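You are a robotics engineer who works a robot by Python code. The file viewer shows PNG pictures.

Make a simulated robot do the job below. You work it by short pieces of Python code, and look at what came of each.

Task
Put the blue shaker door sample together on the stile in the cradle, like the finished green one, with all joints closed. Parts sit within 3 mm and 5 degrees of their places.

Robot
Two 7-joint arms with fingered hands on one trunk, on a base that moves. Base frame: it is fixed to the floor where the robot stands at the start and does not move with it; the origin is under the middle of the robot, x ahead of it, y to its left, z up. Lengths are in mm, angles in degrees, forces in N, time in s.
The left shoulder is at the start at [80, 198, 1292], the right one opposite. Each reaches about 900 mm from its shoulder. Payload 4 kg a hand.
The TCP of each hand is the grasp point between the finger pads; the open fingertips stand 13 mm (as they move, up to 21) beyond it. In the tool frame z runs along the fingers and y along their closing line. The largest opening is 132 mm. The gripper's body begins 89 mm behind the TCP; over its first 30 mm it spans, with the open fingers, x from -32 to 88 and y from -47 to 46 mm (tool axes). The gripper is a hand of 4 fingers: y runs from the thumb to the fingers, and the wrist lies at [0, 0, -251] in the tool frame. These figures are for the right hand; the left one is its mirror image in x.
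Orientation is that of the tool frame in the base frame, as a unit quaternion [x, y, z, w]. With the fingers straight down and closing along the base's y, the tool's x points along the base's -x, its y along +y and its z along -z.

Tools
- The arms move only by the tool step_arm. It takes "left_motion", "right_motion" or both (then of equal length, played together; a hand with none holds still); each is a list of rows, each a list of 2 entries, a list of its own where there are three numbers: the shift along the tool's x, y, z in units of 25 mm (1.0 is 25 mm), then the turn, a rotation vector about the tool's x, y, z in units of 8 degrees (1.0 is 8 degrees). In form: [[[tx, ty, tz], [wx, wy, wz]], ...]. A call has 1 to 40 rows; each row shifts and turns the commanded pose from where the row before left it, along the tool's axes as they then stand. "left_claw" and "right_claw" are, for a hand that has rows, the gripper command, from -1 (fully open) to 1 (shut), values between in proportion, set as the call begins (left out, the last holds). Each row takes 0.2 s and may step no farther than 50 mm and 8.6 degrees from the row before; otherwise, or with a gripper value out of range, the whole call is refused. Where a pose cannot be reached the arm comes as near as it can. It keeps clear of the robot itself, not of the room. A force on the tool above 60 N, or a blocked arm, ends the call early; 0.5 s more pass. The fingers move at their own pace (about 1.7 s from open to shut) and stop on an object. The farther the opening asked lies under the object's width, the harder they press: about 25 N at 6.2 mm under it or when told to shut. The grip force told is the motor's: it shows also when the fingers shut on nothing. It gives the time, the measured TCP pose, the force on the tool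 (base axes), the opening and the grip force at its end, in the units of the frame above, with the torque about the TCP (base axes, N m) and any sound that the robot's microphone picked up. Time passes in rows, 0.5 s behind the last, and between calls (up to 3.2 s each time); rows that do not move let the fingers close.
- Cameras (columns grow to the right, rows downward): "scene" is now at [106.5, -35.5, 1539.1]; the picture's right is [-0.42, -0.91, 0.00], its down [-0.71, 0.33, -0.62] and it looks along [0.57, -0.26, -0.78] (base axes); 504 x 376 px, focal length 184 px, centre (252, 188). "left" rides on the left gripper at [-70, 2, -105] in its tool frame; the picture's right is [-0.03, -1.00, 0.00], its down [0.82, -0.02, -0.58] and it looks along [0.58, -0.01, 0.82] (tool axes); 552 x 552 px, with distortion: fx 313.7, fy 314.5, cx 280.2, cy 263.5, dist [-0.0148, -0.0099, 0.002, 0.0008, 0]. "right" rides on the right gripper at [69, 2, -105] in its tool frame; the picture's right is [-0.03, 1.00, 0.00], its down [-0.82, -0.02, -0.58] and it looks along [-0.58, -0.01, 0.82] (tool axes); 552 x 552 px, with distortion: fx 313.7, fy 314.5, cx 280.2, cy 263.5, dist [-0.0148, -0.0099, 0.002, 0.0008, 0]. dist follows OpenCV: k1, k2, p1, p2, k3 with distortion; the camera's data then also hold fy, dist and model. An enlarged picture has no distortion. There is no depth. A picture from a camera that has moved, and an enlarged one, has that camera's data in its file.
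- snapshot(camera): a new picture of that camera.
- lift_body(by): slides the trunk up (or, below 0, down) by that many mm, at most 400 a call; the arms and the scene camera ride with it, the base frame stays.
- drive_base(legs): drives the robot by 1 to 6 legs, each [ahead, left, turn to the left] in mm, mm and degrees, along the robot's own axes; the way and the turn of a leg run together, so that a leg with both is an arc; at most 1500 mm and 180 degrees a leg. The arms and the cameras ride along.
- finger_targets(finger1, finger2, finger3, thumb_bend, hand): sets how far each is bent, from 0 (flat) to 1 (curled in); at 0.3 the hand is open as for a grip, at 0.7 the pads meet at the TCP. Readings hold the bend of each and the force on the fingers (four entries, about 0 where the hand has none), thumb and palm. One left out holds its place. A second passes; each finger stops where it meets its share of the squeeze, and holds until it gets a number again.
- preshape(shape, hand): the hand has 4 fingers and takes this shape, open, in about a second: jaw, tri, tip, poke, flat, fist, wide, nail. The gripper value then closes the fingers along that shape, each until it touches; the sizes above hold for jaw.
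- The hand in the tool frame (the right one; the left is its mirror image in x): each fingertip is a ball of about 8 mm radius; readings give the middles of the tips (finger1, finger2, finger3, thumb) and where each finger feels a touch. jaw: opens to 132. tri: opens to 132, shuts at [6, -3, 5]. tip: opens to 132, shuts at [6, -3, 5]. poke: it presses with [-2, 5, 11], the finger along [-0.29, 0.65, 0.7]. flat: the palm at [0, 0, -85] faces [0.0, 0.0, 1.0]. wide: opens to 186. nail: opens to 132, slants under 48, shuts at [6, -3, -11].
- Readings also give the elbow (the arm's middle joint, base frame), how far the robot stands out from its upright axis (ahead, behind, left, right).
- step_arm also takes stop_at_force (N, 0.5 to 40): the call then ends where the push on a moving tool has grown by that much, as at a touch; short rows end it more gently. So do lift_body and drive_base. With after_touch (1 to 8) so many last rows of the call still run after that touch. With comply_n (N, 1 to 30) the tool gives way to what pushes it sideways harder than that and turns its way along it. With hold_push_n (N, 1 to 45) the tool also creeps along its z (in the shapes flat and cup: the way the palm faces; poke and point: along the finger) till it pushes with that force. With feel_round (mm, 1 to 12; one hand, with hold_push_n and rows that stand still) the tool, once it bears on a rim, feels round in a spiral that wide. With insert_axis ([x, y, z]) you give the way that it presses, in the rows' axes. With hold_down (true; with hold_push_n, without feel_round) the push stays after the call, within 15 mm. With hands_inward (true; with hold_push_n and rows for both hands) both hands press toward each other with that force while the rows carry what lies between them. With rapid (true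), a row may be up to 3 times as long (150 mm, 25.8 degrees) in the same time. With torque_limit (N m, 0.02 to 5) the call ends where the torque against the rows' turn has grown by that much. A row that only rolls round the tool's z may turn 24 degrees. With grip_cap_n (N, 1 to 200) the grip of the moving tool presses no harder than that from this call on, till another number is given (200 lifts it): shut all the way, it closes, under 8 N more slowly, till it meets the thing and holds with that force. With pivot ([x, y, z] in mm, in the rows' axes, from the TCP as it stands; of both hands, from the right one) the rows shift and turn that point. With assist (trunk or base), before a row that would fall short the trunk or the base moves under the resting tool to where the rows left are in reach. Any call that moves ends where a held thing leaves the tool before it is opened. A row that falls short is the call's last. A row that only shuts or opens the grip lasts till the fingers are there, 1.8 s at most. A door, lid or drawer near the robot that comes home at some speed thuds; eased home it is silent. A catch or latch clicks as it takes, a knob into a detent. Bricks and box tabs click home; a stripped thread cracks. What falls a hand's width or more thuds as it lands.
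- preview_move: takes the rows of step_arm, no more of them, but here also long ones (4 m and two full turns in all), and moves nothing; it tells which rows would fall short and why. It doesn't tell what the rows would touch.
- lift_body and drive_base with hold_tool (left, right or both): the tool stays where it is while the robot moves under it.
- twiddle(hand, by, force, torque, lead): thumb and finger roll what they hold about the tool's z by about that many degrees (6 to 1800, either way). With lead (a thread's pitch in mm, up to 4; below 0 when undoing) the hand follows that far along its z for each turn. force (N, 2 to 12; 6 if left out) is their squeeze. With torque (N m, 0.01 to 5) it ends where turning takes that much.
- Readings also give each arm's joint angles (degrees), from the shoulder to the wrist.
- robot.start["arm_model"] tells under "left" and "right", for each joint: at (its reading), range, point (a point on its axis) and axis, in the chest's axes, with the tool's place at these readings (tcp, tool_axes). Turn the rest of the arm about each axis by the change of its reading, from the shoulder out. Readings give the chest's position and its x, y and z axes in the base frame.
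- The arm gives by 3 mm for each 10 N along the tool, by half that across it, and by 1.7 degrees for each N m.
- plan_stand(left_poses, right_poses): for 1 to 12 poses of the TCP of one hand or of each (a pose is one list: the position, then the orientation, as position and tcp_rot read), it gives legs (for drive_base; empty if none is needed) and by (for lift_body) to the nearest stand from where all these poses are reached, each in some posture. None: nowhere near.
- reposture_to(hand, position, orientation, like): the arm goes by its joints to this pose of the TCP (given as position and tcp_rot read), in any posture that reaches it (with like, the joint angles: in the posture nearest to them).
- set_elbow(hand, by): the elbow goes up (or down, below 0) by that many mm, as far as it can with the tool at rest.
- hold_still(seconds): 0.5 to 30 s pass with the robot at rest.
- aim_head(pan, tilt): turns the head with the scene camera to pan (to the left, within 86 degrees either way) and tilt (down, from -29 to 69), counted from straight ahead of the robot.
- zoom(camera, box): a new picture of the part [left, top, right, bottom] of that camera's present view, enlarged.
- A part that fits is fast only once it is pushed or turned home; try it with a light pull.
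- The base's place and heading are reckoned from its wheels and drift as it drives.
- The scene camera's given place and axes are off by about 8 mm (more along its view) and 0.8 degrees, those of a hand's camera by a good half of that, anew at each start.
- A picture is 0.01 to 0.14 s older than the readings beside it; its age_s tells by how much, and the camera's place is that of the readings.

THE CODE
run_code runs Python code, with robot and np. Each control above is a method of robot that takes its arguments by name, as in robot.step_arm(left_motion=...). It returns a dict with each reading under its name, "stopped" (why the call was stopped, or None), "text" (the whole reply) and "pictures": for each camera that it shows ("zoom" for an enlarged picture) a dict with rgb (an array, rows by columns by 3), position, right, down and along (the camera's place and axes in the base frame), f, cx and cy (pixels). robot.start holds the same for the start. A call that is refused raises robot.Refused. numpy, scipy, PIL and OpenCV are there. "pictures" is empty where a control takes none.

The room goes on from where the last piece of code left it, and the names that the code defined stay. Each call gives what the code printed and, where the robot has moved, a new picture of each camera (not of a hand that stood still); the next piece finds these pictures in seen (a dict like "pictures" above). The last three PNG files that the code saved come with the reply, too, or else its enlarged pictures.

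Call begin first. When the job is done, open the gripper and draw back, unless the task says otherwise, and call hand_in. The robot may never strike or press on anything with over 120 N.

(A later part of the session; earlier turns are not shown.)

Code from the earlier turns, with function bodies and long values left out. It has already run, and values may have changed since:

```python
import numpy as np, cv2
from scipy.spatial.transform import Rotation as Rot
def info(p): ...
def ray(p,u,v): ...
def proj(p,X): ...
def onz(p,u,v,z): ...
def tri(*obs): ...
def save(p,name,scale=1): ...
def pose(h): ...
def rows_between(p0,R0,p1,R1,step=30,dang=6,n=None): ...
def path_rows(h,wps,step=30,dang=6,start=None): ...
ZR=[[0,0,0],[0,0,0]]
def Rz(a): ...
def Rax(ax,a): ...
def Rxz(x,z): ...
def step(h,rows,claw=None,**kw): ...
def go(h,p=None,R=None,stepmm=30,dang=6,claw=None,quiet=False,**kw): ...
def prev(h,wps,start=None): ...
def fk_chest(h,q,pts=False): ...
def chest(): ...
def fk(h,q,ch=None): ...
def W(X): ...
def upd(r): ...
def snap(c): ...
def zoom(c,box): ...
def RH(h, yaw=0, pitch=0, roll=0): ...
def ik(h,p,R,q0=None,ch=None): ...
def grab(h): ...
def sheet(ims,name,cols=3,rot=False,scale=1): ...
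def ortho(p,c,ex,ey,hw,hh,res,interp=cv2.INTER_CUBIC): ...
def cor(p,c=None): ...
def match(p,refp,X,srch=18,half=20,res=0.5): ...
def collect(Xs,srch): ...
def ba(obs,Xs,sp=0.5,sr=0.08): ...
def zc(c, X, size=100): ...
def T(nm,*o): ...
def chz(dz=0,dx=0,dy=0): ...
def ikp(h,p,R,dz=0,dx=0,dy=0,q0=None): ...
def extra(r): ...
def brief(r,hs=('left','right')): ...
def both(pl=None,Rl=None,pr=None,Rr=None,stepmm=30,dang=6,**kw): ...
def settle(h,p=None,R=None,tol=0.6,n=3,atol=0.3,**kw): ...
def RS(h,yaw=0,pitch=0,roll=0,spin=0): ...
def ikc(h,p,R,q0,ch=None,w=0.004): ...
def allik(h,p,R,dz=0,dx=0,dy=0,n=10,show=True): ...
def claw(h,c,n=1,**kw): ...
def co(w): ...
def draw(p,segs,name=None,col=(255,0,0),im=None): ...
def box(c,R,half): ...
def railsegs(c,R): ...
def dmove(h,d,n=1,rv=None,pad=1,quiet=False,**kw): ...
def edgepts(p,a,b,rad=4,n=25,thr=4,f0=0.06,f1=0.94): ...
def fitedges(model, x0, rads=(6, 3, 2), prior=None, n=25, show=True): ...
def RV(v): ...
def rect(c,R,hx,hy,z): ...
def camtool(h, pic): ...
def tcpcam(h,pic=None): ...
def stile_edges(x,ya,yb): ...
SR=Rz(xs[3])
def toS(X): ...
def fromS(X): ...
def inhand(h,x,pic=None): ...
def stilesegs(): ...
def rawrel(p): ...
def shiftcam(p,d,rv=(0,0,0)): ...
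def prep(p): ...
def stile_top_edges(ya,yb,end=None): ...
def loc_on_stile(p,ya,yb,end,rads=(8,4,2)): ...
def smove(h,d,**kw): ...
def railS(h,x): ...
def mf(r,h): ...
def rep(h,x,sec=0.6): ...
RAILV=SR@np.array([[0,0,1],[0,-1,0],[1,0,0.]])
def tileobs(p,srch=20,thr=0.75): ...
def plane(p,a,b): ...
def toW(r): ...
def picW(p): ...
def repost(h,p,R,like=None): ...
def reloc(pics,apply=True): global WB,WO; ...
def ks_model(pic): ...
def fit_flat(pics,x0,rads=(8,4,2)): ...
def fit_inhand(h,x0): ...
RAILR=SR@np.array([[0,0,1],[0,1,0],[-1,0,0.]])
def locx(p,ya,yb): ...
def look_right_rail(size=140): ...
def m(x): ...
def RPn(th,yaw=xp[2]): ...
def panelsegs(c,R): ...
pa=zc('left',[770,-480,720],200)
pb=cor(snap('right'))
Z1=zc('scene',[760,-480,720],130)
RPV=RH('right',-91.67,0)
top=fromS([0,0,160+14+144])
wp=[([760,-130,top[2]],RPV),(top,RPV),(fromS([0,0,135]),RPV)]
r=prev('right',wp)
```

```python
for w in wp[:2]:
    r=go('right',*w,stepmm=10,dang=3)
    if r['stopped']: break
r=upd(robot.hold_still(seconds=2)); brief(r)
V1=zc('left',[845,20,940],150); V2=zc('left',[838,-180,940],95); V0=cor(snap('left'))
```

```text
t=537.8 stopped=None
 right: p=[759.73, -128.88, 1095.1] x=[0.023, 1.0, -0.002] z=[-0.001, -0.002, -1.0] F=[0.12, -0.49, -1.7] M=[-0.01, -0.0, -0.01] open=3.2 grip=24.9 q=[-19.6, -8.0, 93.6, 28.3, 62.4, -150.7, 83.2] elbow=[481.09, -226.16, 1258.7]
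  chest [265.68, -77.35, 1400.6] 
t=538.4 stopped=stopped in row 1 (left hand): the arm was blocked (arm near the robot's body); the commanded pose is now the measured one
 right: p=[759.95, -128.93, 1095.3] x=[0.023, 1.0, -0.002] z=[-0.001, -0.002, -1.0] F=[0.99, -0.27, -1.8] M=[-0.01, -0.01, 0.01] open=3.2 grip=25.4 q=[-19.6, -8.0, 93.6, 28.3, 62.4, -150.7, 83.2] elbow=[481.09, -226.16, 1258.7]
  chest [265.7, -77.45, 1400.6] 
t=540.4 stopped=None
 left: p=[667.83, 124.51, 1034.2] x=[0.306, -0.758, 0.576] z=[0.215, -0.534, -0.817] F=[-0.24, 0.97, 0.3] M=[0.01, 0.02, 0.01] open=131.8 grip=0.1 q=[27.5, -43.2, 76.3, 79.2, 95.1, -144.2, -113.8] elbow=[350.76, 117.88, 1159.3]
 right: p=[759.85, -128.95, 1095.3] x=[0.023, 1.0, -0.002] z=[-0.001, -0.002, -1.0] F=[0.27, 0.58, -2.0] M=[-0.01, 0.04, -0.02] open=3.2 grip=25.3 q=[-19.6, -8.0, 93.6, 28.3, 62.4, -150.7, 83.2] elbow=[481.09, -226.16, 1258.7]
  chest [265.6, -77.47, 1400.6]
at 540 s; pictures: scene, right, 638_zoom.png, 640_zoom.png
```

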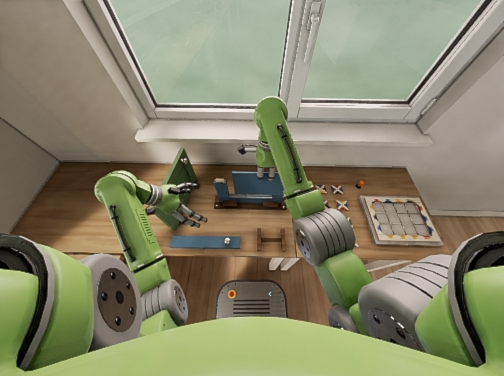

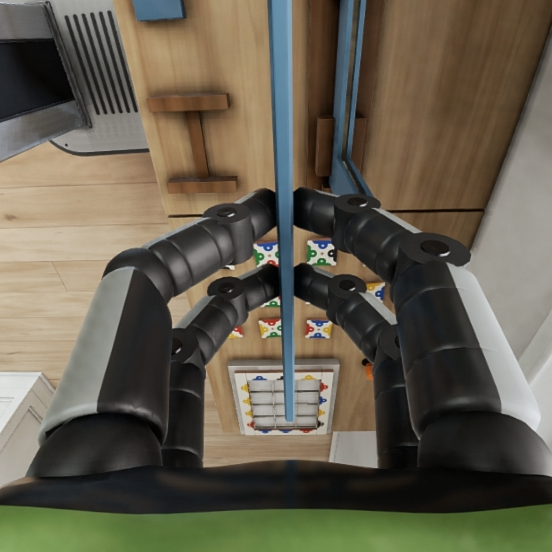

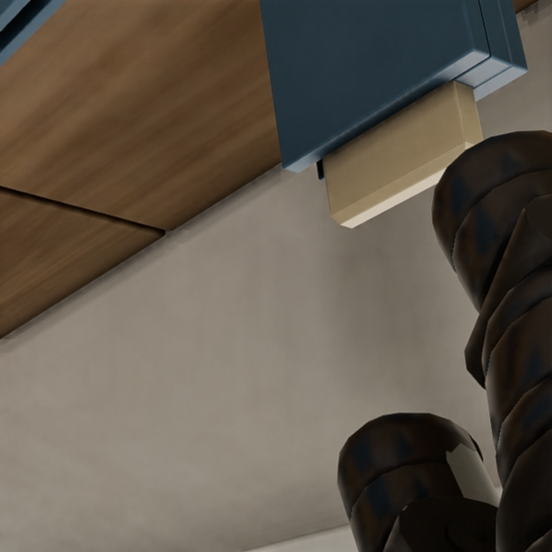

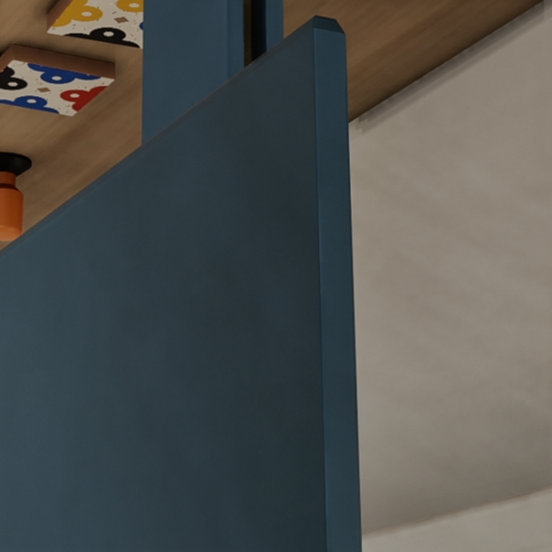

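```python
wl=[([740,140,1040],RH('left',-75,35)),([800,170,1030],RH('left',-85,35))]
r=prev('left',wl)
if 'every row' in r['text']:
    for w in wl:
        r=go('left',*w,stepmm=15,dang=4)
        if r['stopped']: break
if not r['stopped']: r=go('right',top,RPV,stepmm=10,dang=3)
r=upd(robot.hold_still(seconds=2)); brief(r)
V1=zc('left',[843,-20,990],220)
```

```text
every row is in reach
left fingertips at the last pose, as now bent (base frame): [[746.0, 4.0, 1016.0], [741.0, -25.0, 1036.0], [888.0, -48.0, 1037.0], [892.0, -18.0, 1016.0]]
t=542.0 stopped=None
 left: p=[738.33, 140.18, 1042.5] x=[0.212, -0.791, 0.574] z=[0.151, -0.554, -0.819] F=[0.1, 0.85, -0.7] M=[-0.0, 0.01, 0.0] open=131.8 grip=0.1 q=[24.4, -22.1, 74.5, 58.2, 96.4, -146.1, -116.5] elbow=[425.0, 154.35, 1174.6]
  chest [265.22, -76.33, 1404.4] 
t=543.7 stopped=None
 left: p=[802.14, 170.07, 1028.6] x=[0.074, -0.814, 0.576] z=[0.049, -0.574, -0.817] F=[0.32, -0.03, -0.4] M=[-0.0, 0.01, 0.01] open=131.8 grip=0.1 q=[23.8, 4.9, 58.9, 40.5, 95.7, -147.3, -127.4] elbow=[507.91, 191.6, 1196.0]
  chest [264.83, -76.43, 1404.4] 
t=546.7 stopped=None
 right: p=[844.21, -74.97, 1096.6] x=[0.033, 0.999, 0.003] z=[0.003, 0.003, -1.0] F=[1.05, 0.77, -1.3] M=[0.01, 0.0, 0.01] open=3.8 grip=25.0 q=[-21.9, 23.0, 66.0, 20.3, 54.0, -139.9, 77.4] elbow=[558.59, -188.28, 1282.0]
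  chest [266.7, -76.48, 1404.9] 
t=548.7 stopped=None
 left: p=[801.7, 170.17, 1028.9] x=[0.074, -0.814, 0.576] z=[0.049, -0.574, -0.817] F=[-0.46, -0.22, -0.2] M=[0.01, 0.01, 0.01] open=131.8 grip=0.1 q=[23.8, 4.6, 59.2, 40.7, 95.7, -147.3, -127.3] elbow=[508.88, 191.84, 1194.1]
 right: p=[844.02, -75.02, 1096.8] x=[0.03, 1.0, 0.003] z=[0.003, 0.003, -1.0] F=[-0.56, 0.17, -1.2] M=[0.0, -0.05, 0.0] open=3.7 grip=25.1 q=[-21.9, 23.0, 66.0, 20.3, 54.0, -139.9, 77.5] elbow=[558.59, -188.28, 1282.0]
  chest [266.41, -76.55, 1404.9]
at 549 s; pictures: scene, right, left, 649_zoom.png
```

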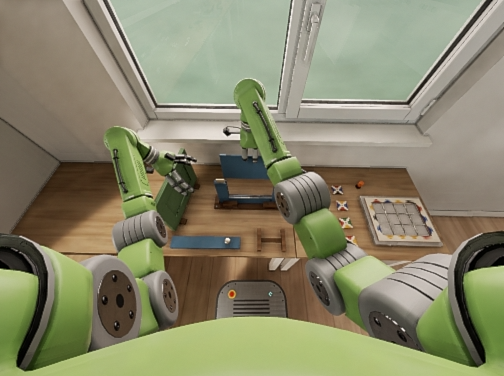

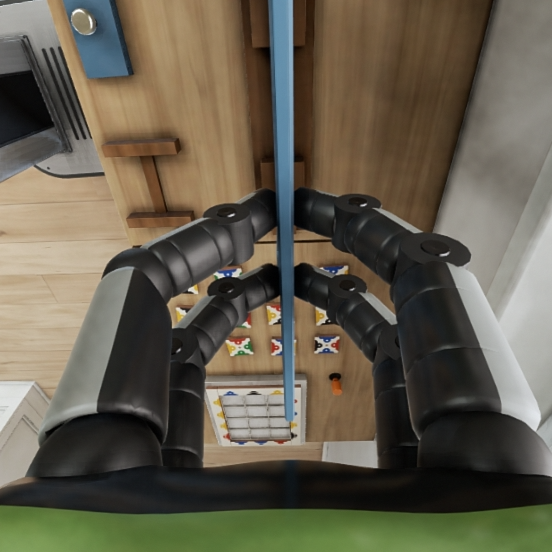

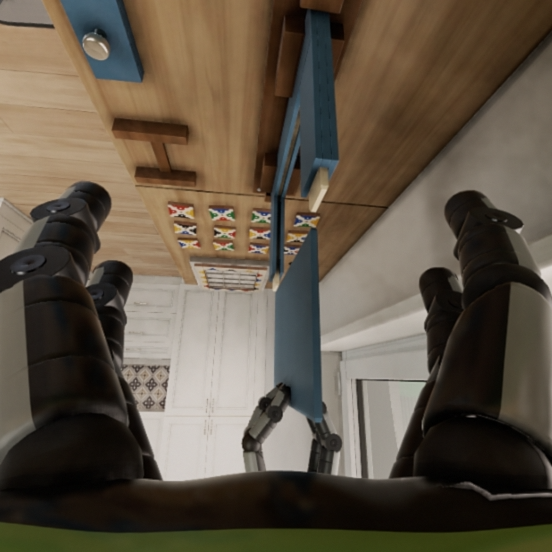

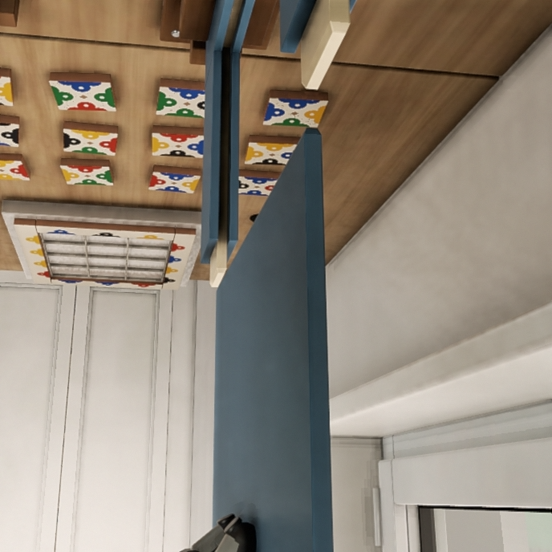

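```python
V1=prep(zc('left',[843,-20,950],130)); V2=prep(zc('left',[843,-20,1010],260)); Vs=prep(zc('scene',[844,-20,950],84))
wl=[([760,110,1020],RH('left',-55,30)),([715,20,1000],RH('left',-24,27))]
r=prev('left',wl)
if 'every row' in r['text']:
    for w in wl:
        r=go('left',*w,stepmm=15,dang=4)
        if r['stopped']: break
upd(robot.hold_still(seconds=1))
V3=prep(zc('left',[843,-60,950],380)); V4=prep(zc('left',[846,45,940],95)); V5=prep(zc('left',[838,-195,940],92))
sheet([V1,V2,Vs],'a.png',3); sheet([V3,V4,V5],'b.png',3,rot=True)
```

```text
every row is in reach
left fingertips at the last pose, as now bent (base frame): [[643.0, -195.0, 985.0], [668.0, -214.0, 1002.0], [759.0, -98.0, 1002.0], [733.0, -77.0, 985.0]]
t=550.7 stopped=None
 left: p=[759.3, 109.71, 1019.6] x=[0.498, -0.712, 0.496] z=[0.288, -0.403, -0.868] F=[-0.12, 0.9, -0.2] M=[0.01, -0.03, 0.01] open=131.8 grip=0.2 q=[15.2, -26.9, 67.3, 73.0, 72.4, -125.5, -107.4] elbow=[401.52, 129.63, 1150.0]
  chest [266.23, -78.35, 1404.4] 
t=552.6 stopped=None
 left: p=[715.72, 20.12, 999.9] x=[0.814, -0.361, 0.456] z=[0.414, -0.189, -0.89] F=[-0.41, -0.41, 0.4] M=[-0.04, -0.01, 0.02] open=131.8 grip=0.0 q=[-10.9, -44.5, 65.3, 91.5, 38.4, -103.5, -69.6] elbow=[317.29, 124.18, 1142.0]
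  chest [266.06, -78.49, 1404.4]
at 554 s; pictures: scene, left, a.png, b.png
```

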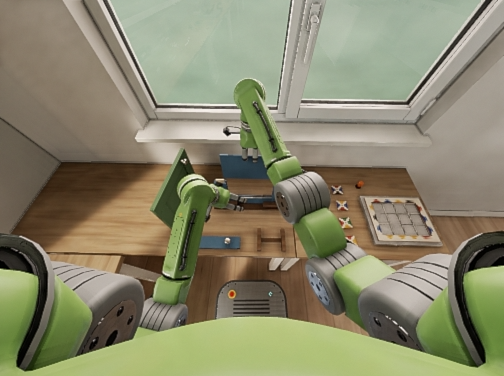

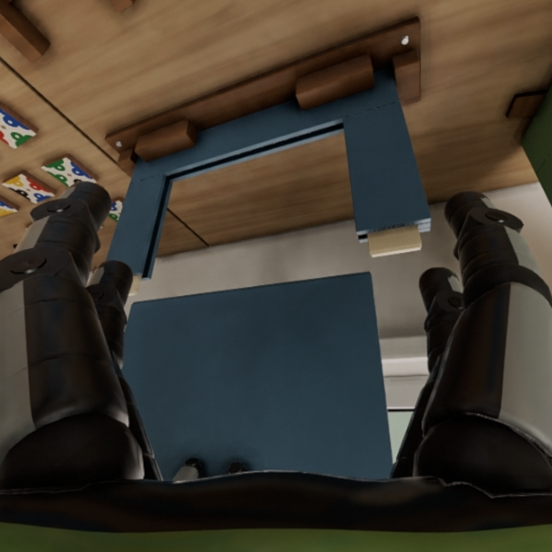

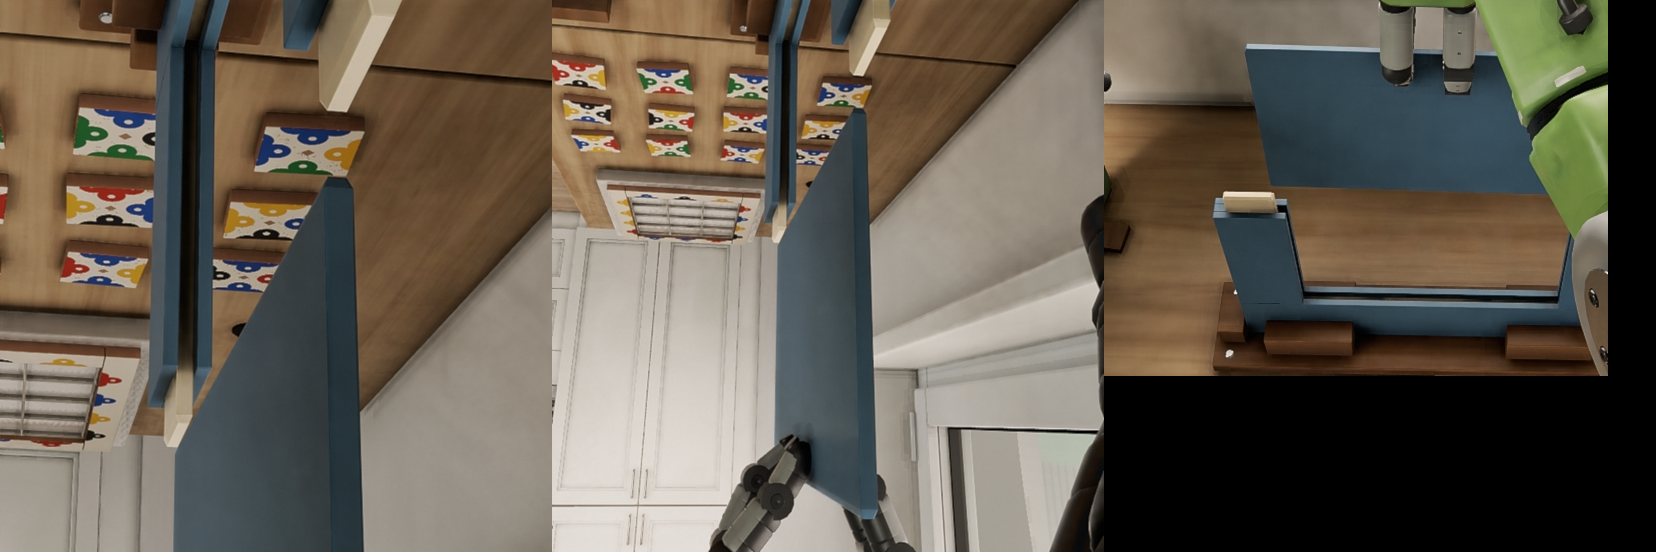

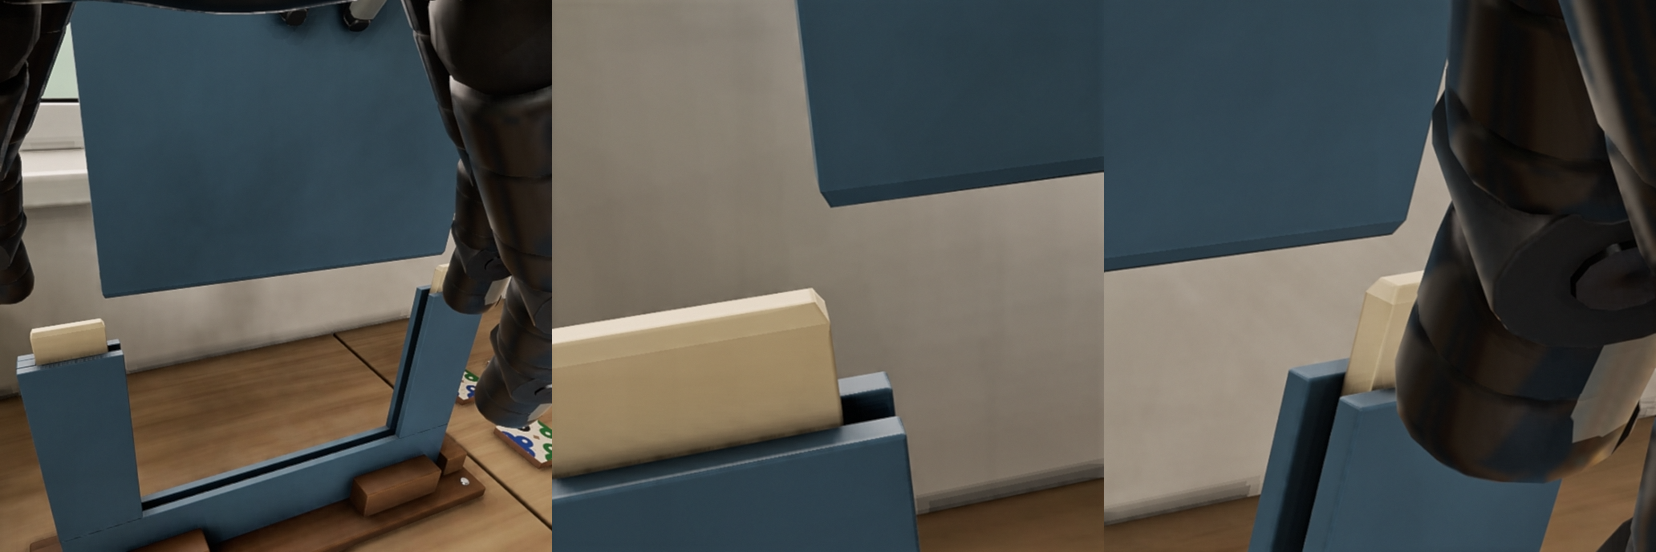

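```python
def TS(nm,*o):
    X,e=tri(*o); print(nm,toS(X),e); return toS(X)
def ur(u,v,k): return (552-(u-552*k),552-v)
TS('L tenon inner top near',(V1,330,110),(V4,*ur(822,300,1))); TS('L tenon inner top far',(V1,347,112),(V4,*ur(812,289,1)))
TS('L rail shoulder inner near',(V1,284,49),(V4,*ur(903,431,1)))
TS('panel BL near',(V1,332,178),(V4,*ur(832,207,1)))
TS('panel BL bevel near',(V1,326,190),(V4,*ur(821,193,1)))
TS('R rail shoulder inner near',(V1,164,368),(V5,*ur(1348,407,2))); TS('R rail shoulder inner far',(V1,211,371),(V5,*ur(1289,367,2)))
TS('panel BR bevel near',(V1,175,450),(V5,*ur(1406,220,2)))
TS('panel TL near',(V2,860-552,505),(Vs,1245-1104,49))
def pan_edges(x):
    c=fromS(x[:3]); R=SR@RV(x[3:6]); return lambda a,b,d:c+R@np.array([a,b,d])
def m(x):
    P=pan_edges(x); w=x[6]/2
    return [(V2,P(-3,w,6),P(-3,w,148)),(V2,P(3,w,6),P(3,w,148)),(V2,P(-3,-w,10),P(-3,-w,148)),(V1,P(-3,w,6),P(-3,w,70)),(V1,P(3,w,6),P(3,w,70)),(V1,P(-3,-w,6),P(-3,-w,60)),(V1,P(-2.5,-100,1.5),P(-2.5,115,1.5)),
            (V3,P(-3,w,6),P(-3,w,148)),(V4,P(-3,w,5),P(-3,w,28)),(V5,P(3,-w,5),P(-3,-w,5))][:-1]+[(V5,P(-3,-w,5),P(-3,-w,35)),(V4,P(-1.9,80,0),P(-1.9,117,0)),(V5,P(-1.9,-117,0),P(-1.9,-70,0)),(V3,P(-1.9,-110,0),P(-1.9,110,0))]
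xq=fitedges(m,[0,0,174,0,0,0,240.5],rads=(14,8,4,2))
ims=[]
for V in(V1,V2,V4,V5):
    ims.append(draw(V,railsegs(fromS([0,141.3,70]),RAILV)+railsegs(fromS([0,-141.3,70]),RAILR),col=(0,255,0),im=draw(V,[(a,b) for p,a,b in m(xq) if p is V])))
sheet(ims,'a.png',2,rot=True,scale=1.3)
```

```text
L tenon inner top near [ -2.67 121.08 158.69] [0.16 0.16]
L tenon inner top far [  0.7  121.96 159.09] [0.38 0.38]
L rail shoulder inner near [-10.69 113.06 140.04] [0.02 0.02]
panel BL near [ -1.87 117.99 172.61] [0.53 0.53]
panel BL bevel near [ -3.57 119.23 175.91] [0.72 0.72]
R rail shoulder inner near [ -10.46 -110.5   141.52] [0.61 0.61]
R rail shoulder inner far [   7.98 -113.74  140.64] [0.51 0.51]
panel BR bevel near [  -4.16 -120.13  171.82] [0.66 0.66]
panel TL near [ -1.24 117.49 325.72] [2.37 2.37]
fit [ -1.1   -0.39 172.22   0.     0.25  -0.05 239.65] med res px 0.28 n [24, 24, 25, 25, 9, 14, 10, 13, 25, 19, 23, 19, 10]
at 554 s; pictures: a.png
```

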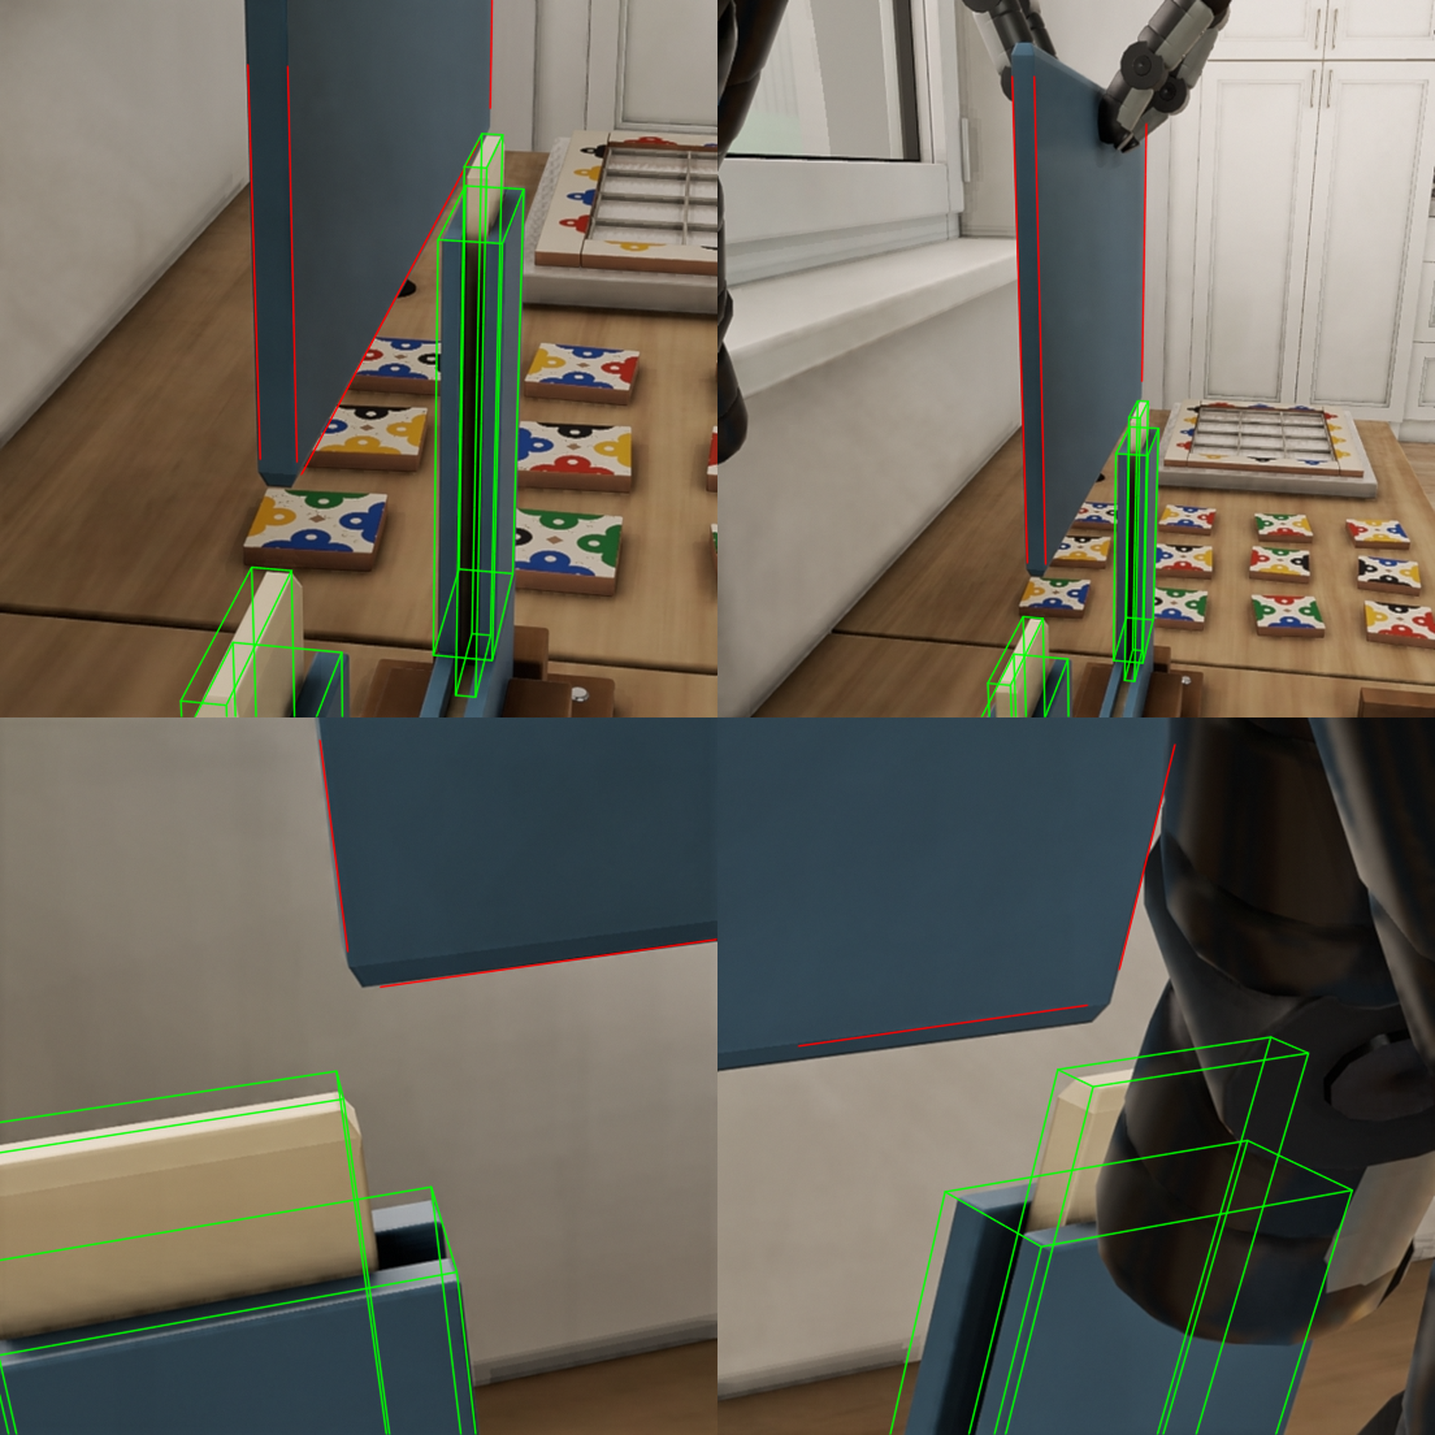

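```python
def m(x):
    P=pan_edges(x); w=x[6]/2
    return [(V2,P(-3,w,6),P(-3,w,148)),(V2,P(3,w,6),P(3,w,148)),(V2,P(-3,-w,10),P(-3,-w,148)),(V1,P(-3,w,6),P(-3,w,70)),(V1,P(3,w,6),P(3,w,70)),(V1,P(-3,-w,6),P(-3,-w,60)),(V1,P(-2.5,-100,1.5),P(-2.5,115,1.5)),
            (V3,P(0,w,6),P(0,w,148)),(V4,P(3,w,5),P(3,w,28)),(V5,P(-3,-w,5),P(-3,-w,22)),(V4,P(-1.9,80,0),P(-1.9,117,0)),(V5,P(-1.9,-117,0),P(-1.9,-70,0)),(V3,P(-1.9,-110,0),P(-1.9,110,0))]
xq=fitedges(m,[-1,-0.4,171,0.9,0.25,0,239.6],rads=(7,4,2))
ims=[draw(V,[(a,b) for p,a,b in m(xq) if p is V]) for V in(V2,V3,V4,V5)]
sheet(ims,'a.png',2,rot=True,scale=1.3)
P=pan_edges(xq); Vsd=draw(Vs,[(P(-3,119.8,3),P(-3,119.8,152)),(P(-3,119.8,152),P(-3,-100,152)),(P(-2,119.8,0),P(-2,-100,0))]+railsegs(fromS([0,141.3,70]),RAILV),'b.png')
```

```text
fit [ -0.88  -0.41 170.91   0.64   0.27  -0.17 239.27] med res px 0.11 n [23, 24, 25, 11, 25, 16, 20, 22, 25, 24, 25, 25, 25]
at 554 s; pictures: a.png, b.png
```

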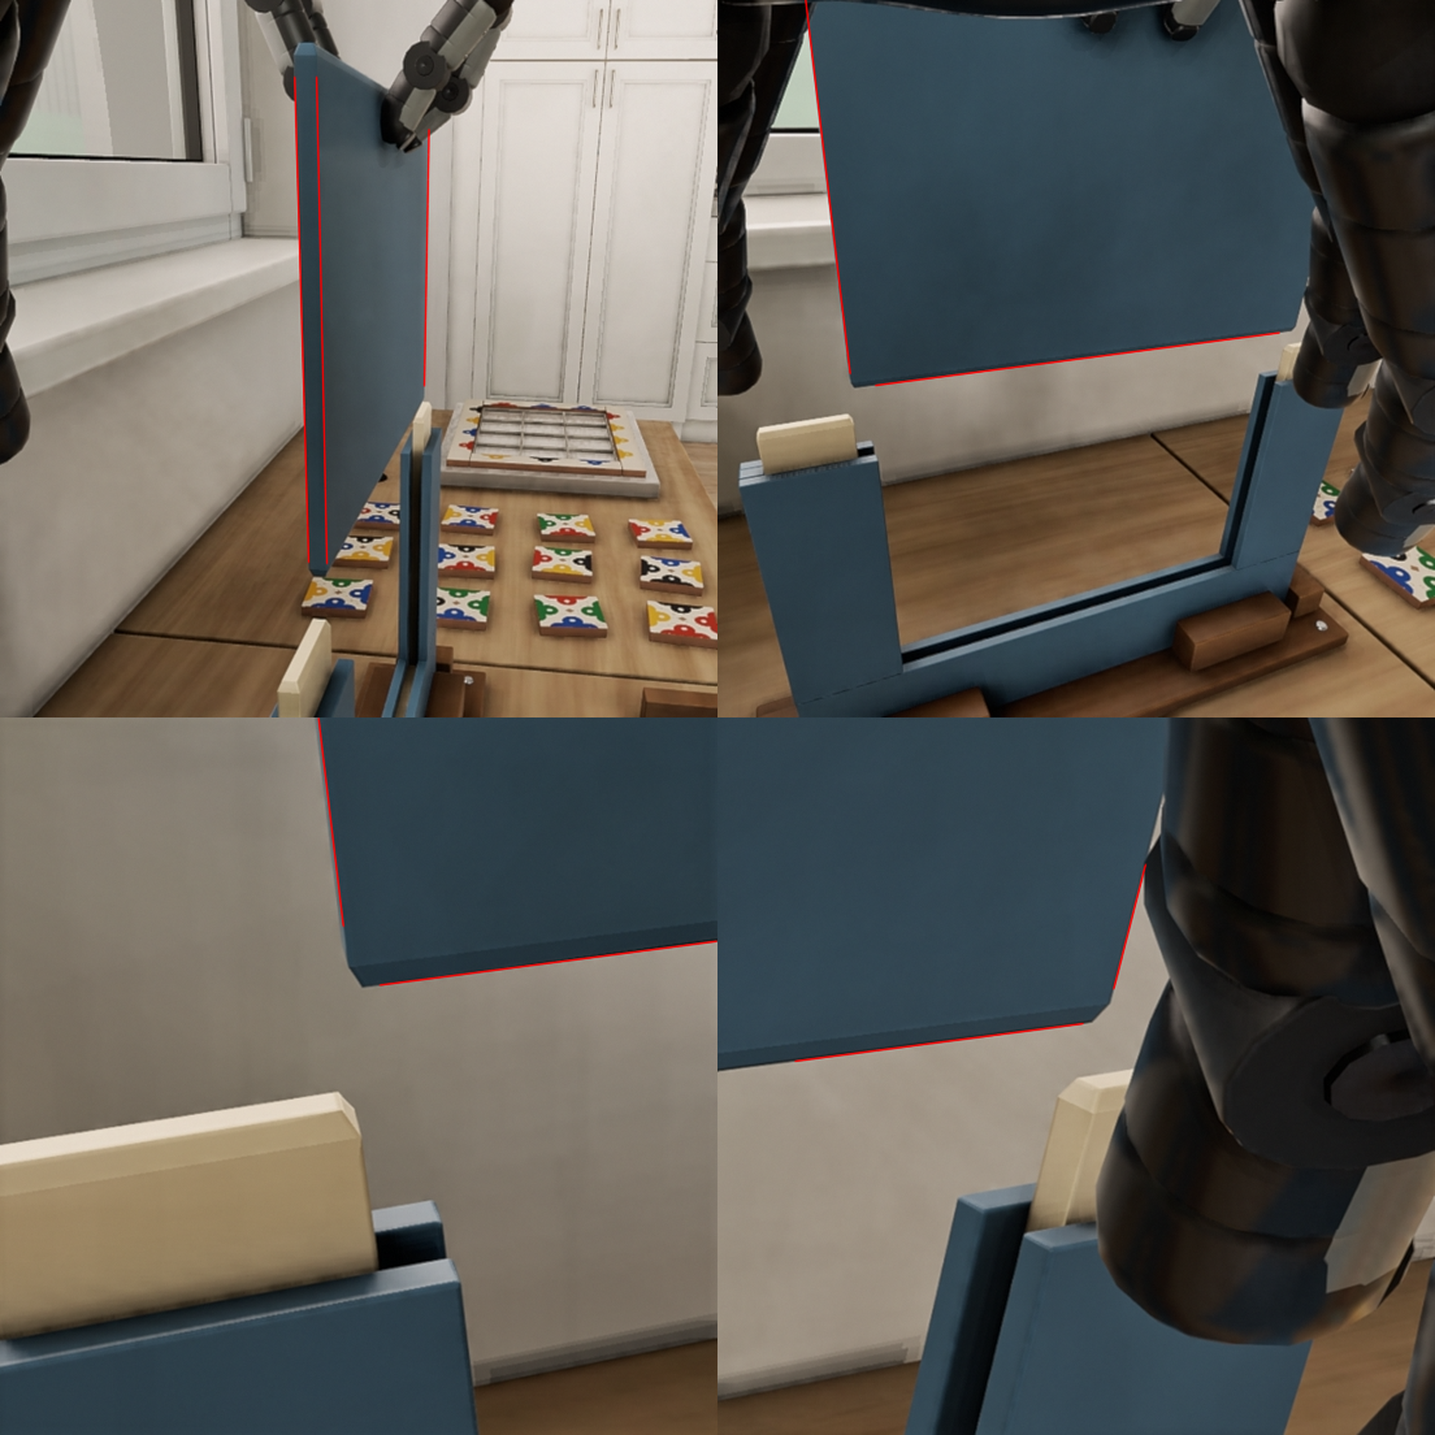

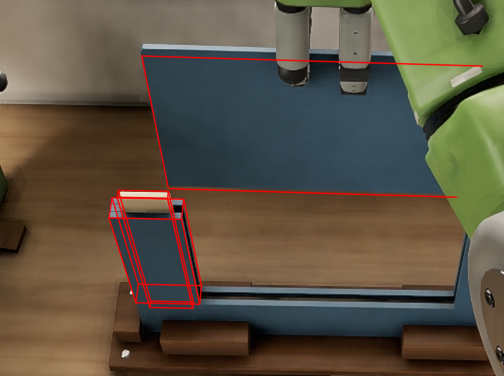

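```python
def pivot_move(h,piv,rvS,dS,n=4,**kw):
    p,R=pose(h); Q=SR@RV(rvS)@SR.T; p1=piv+Q@(p-piv)+SR@np.array(dS,float)
    r=step(h,rows_between(p,R,p1,Q@R,n=n)+[ZR],**kw); print(r[h+'_position'],r['stopped']); return r
p0,R0_=pose('right'); PANT=(R0_.T@(fromS(xq[:3])-p0),R0_.T@SR@RV(xq[3:6]))
def panelS():
    p,R=pose('right'); return np.r_[toS(p+R@PANT[0]),np.degrees(Rot.from_matrix(SR.T@R@PANT[1]).as_rotvec())]
upd(robot.preshape(shape='wide',hand='left'))
r=pivot_move('right',fromS(xq[:3]),[-0.72,-0.27,0.15],[-0.2,0.8,-6]); upd(robot.hold_still(seconds=1)); print(panelS())
def look_corners(z=945):
    global V4,V5
    V4=prep(zc('left',[846,45,z],95)); V5=prep(zc('left',[838,-195,z],92)); sheet([V4,V5],'a.png',2,rot=True,scale=1.4)
look_corners()
```

```text
[843.3, -73.34, 1090.6] None
[  0.57  -0.3  165.32  -0.43   0.37  -0.08]
at 557 s; pictures: scene, right, left, a.png
```

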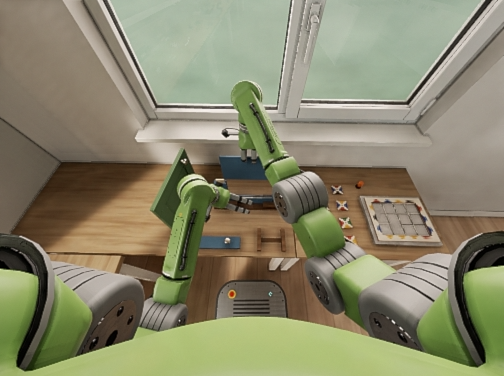

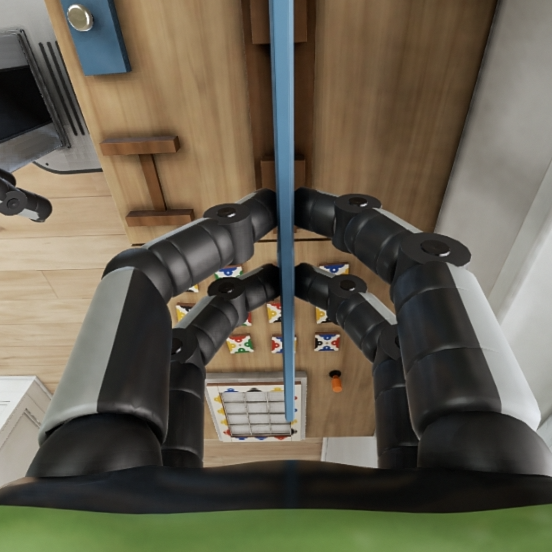

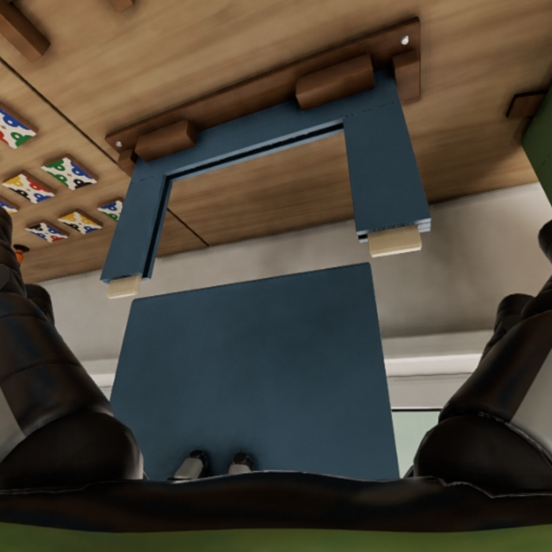

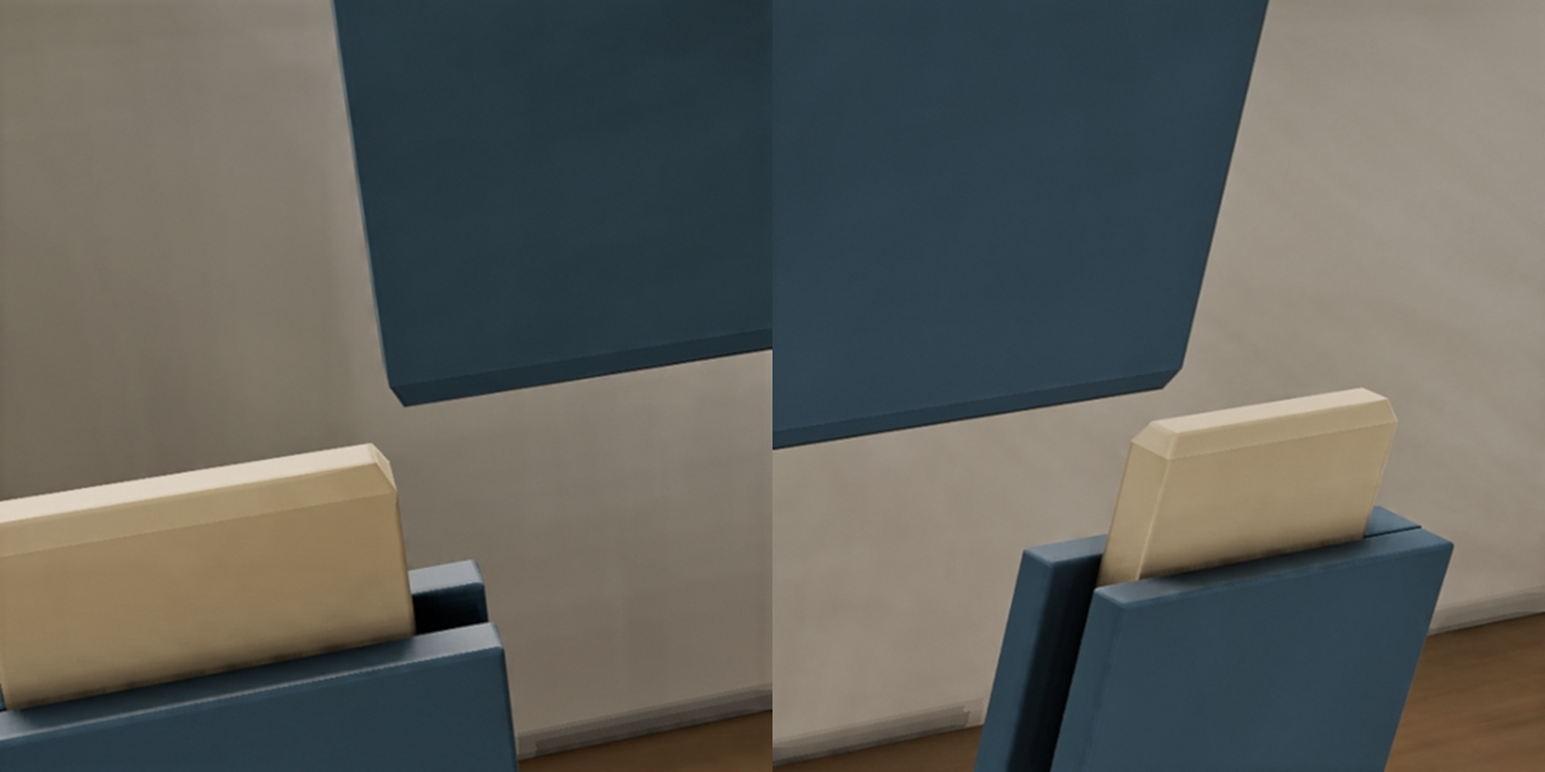

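```python
def prep_rep(h='right'):
    r=upd(robot.hold_still(seconds=0.7)); print('   panel',panelS(),'F',mf(r,h),'M',SR.T@r[h+'_moment'],'open',r[h+'_opening']); return r
r=smove('right',[-0.5,0,-21],n=21,stop_at_force=3); prep_rep(); look_corners(930)
```

```text
d [ -0.5    0.01 -21.  ] -> [841.85, -71.64, 1070.3] F [-0.41, 0.41, -1.4] M [-0.05, 0.02, -0.01] None 
   panel [ -0.61   0.93 144.62  -0.43   0.37  -0.08] F [-0.11  0.27 -1.56] M [-0.02 -0.    0.  ] open 4.1
at 563 s; pictures: scene, right, a.png
```

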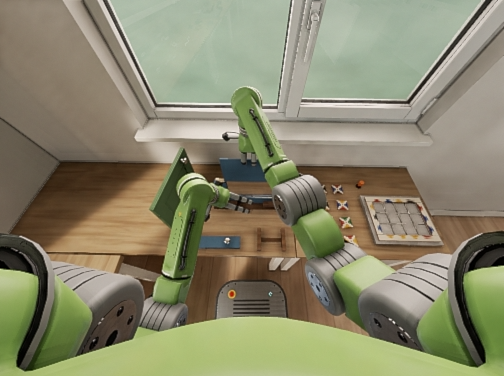

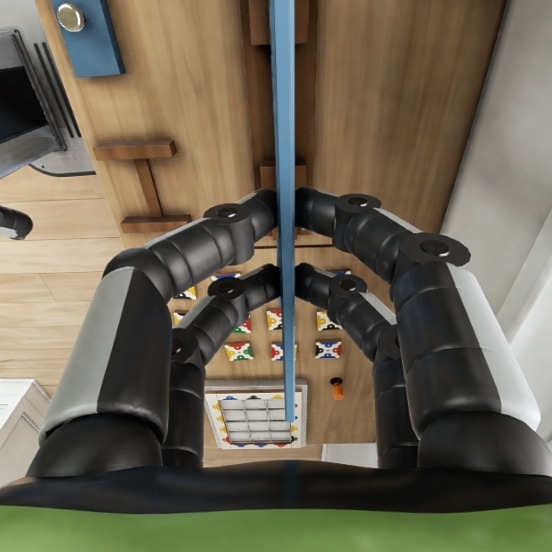

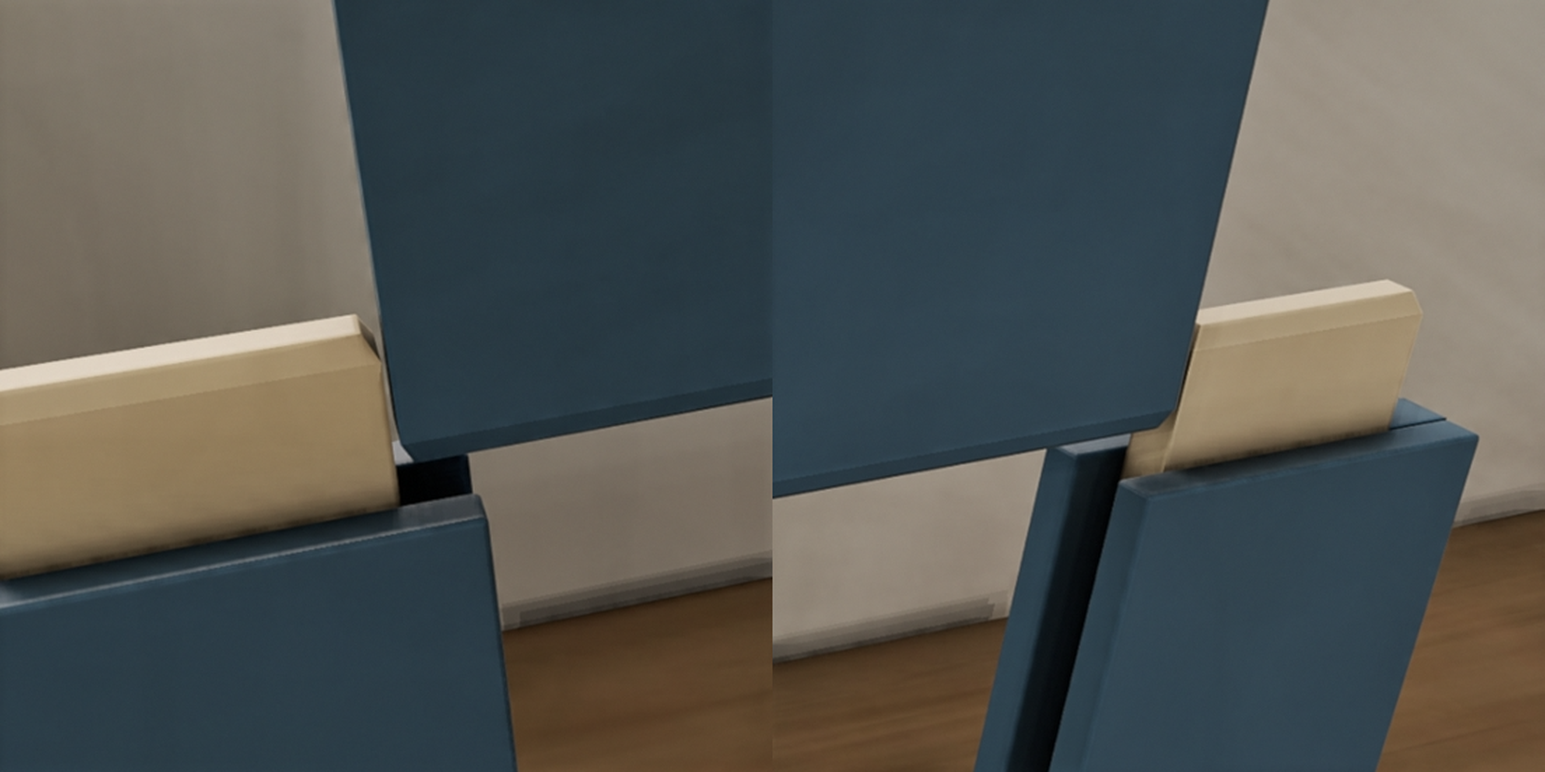

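```python
r=smove('right',[0,0,-20],n=20,stop_at_force=3); prep_rep(); look_corners(920)
```

```text
d [  0.   0. -20.] -> [843.25, -72.74, 1051.2] F [0.27, 0.17, -1.4] M [-0.03, -0.02, 0.03] None 
   panel [  0.94  -0.23 125.53  -0.5    0.28  -0.08] F [ 0.09 -0.25 -1.52] M [ 0.01 -0.01  0.02] open 3.5
at 568 s; pictures: scene, right, a.png
```

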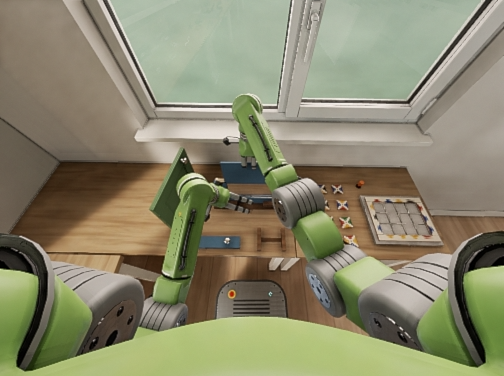

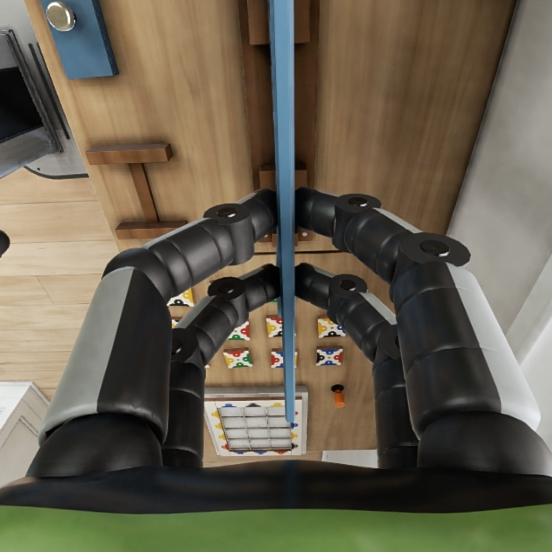

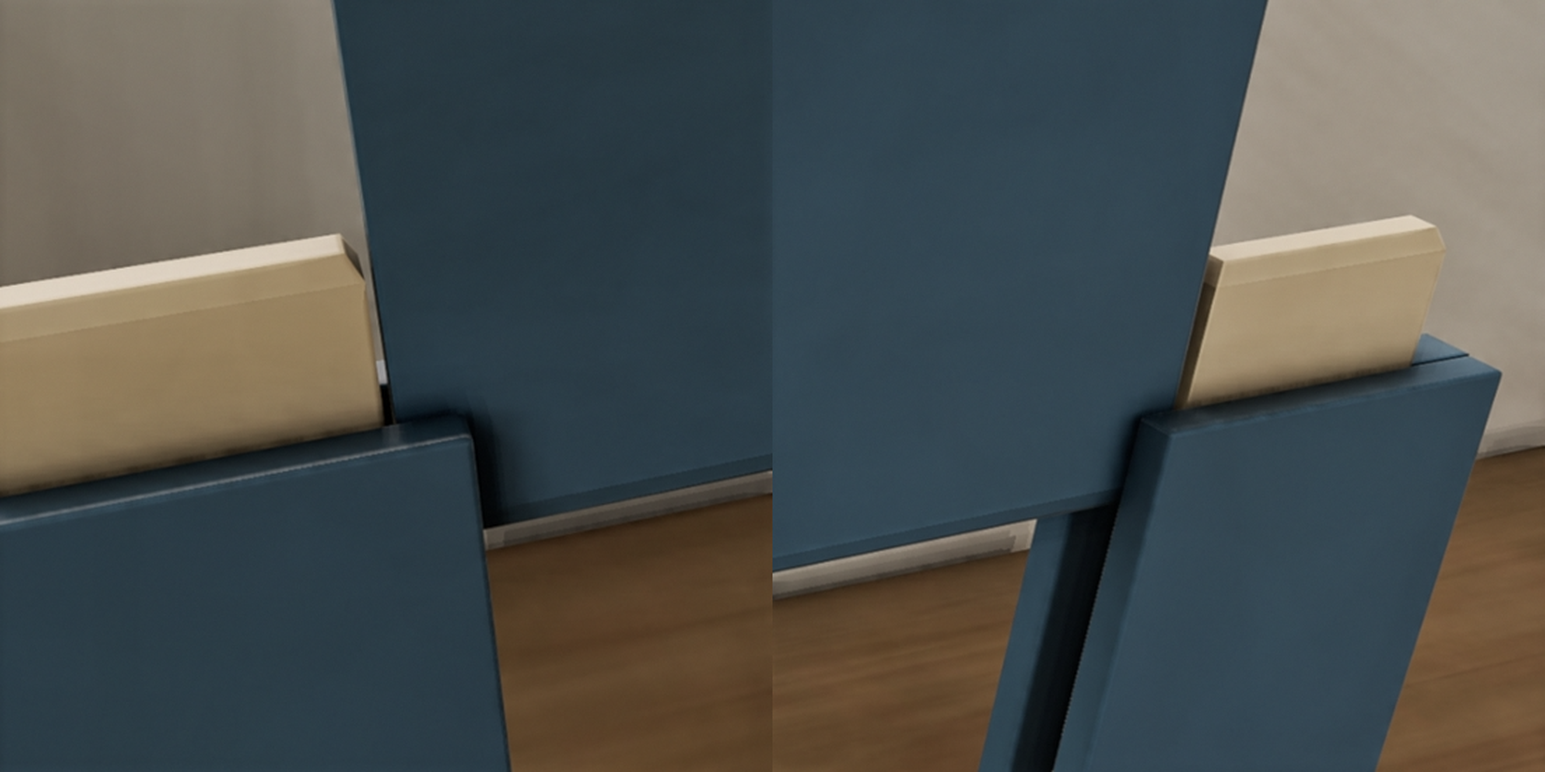

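```python
for d in(40,40,38):
    r=smove('right',[0,0,-d],n=16,stop_at_force=4); r2=prep_rep()
    if r['stopped']: break
    F=mf(r2,'right')
    if abs(F[0])>1 or abs(F[1])>1: smove('right',[np.clip(F[0]*0.3,-1,1),np.clip(F[1]*0.3,-1,1),0],n=2); prep_rep()
V3=zc('left',[843,-60,850],380); sheet([V3],'a.png',1,rot=True,scale=1.4)
```

```text
d [  0.   0. -40.] -> [843.22, -73.46, 1010.2] F [-0.17, -0.14, -1.3] M [-0.01, -0.04, 0.03] None 
   panel [ 1.05 -1.03 84.53 -0.5   0.28 -0.08] F [ 0.38 -0.34 -1.75] M [ 0.   -0.03  0.  ] open 3.5
d [  0.   0. -40.] -> [842.74, -73.99, 968.8] F [1.43, 0.45, -0.9] M [-0.03, -0.06, 0.01] None 
   panel [ 0.35 -1.4  43.12 -0.43  0.37 -0.08] F [-0.01 -0.03 -1.72] M [0.03 0.02 0.02] open 3.5
d [  0.   0. -38.] -> [842.32, -74.82, 932.6] F [0.19, 0.05, -1.7] M [0.0, -0.02, 0.02] None 
   panel [-0.04 -2.23  7.12 -0.43  0.37 -0.08] F [-0.05  0.06 -1.56] M [0.01 0.   0.02] open 3.5
at 582 s; pictures: scene, right, a.png
```

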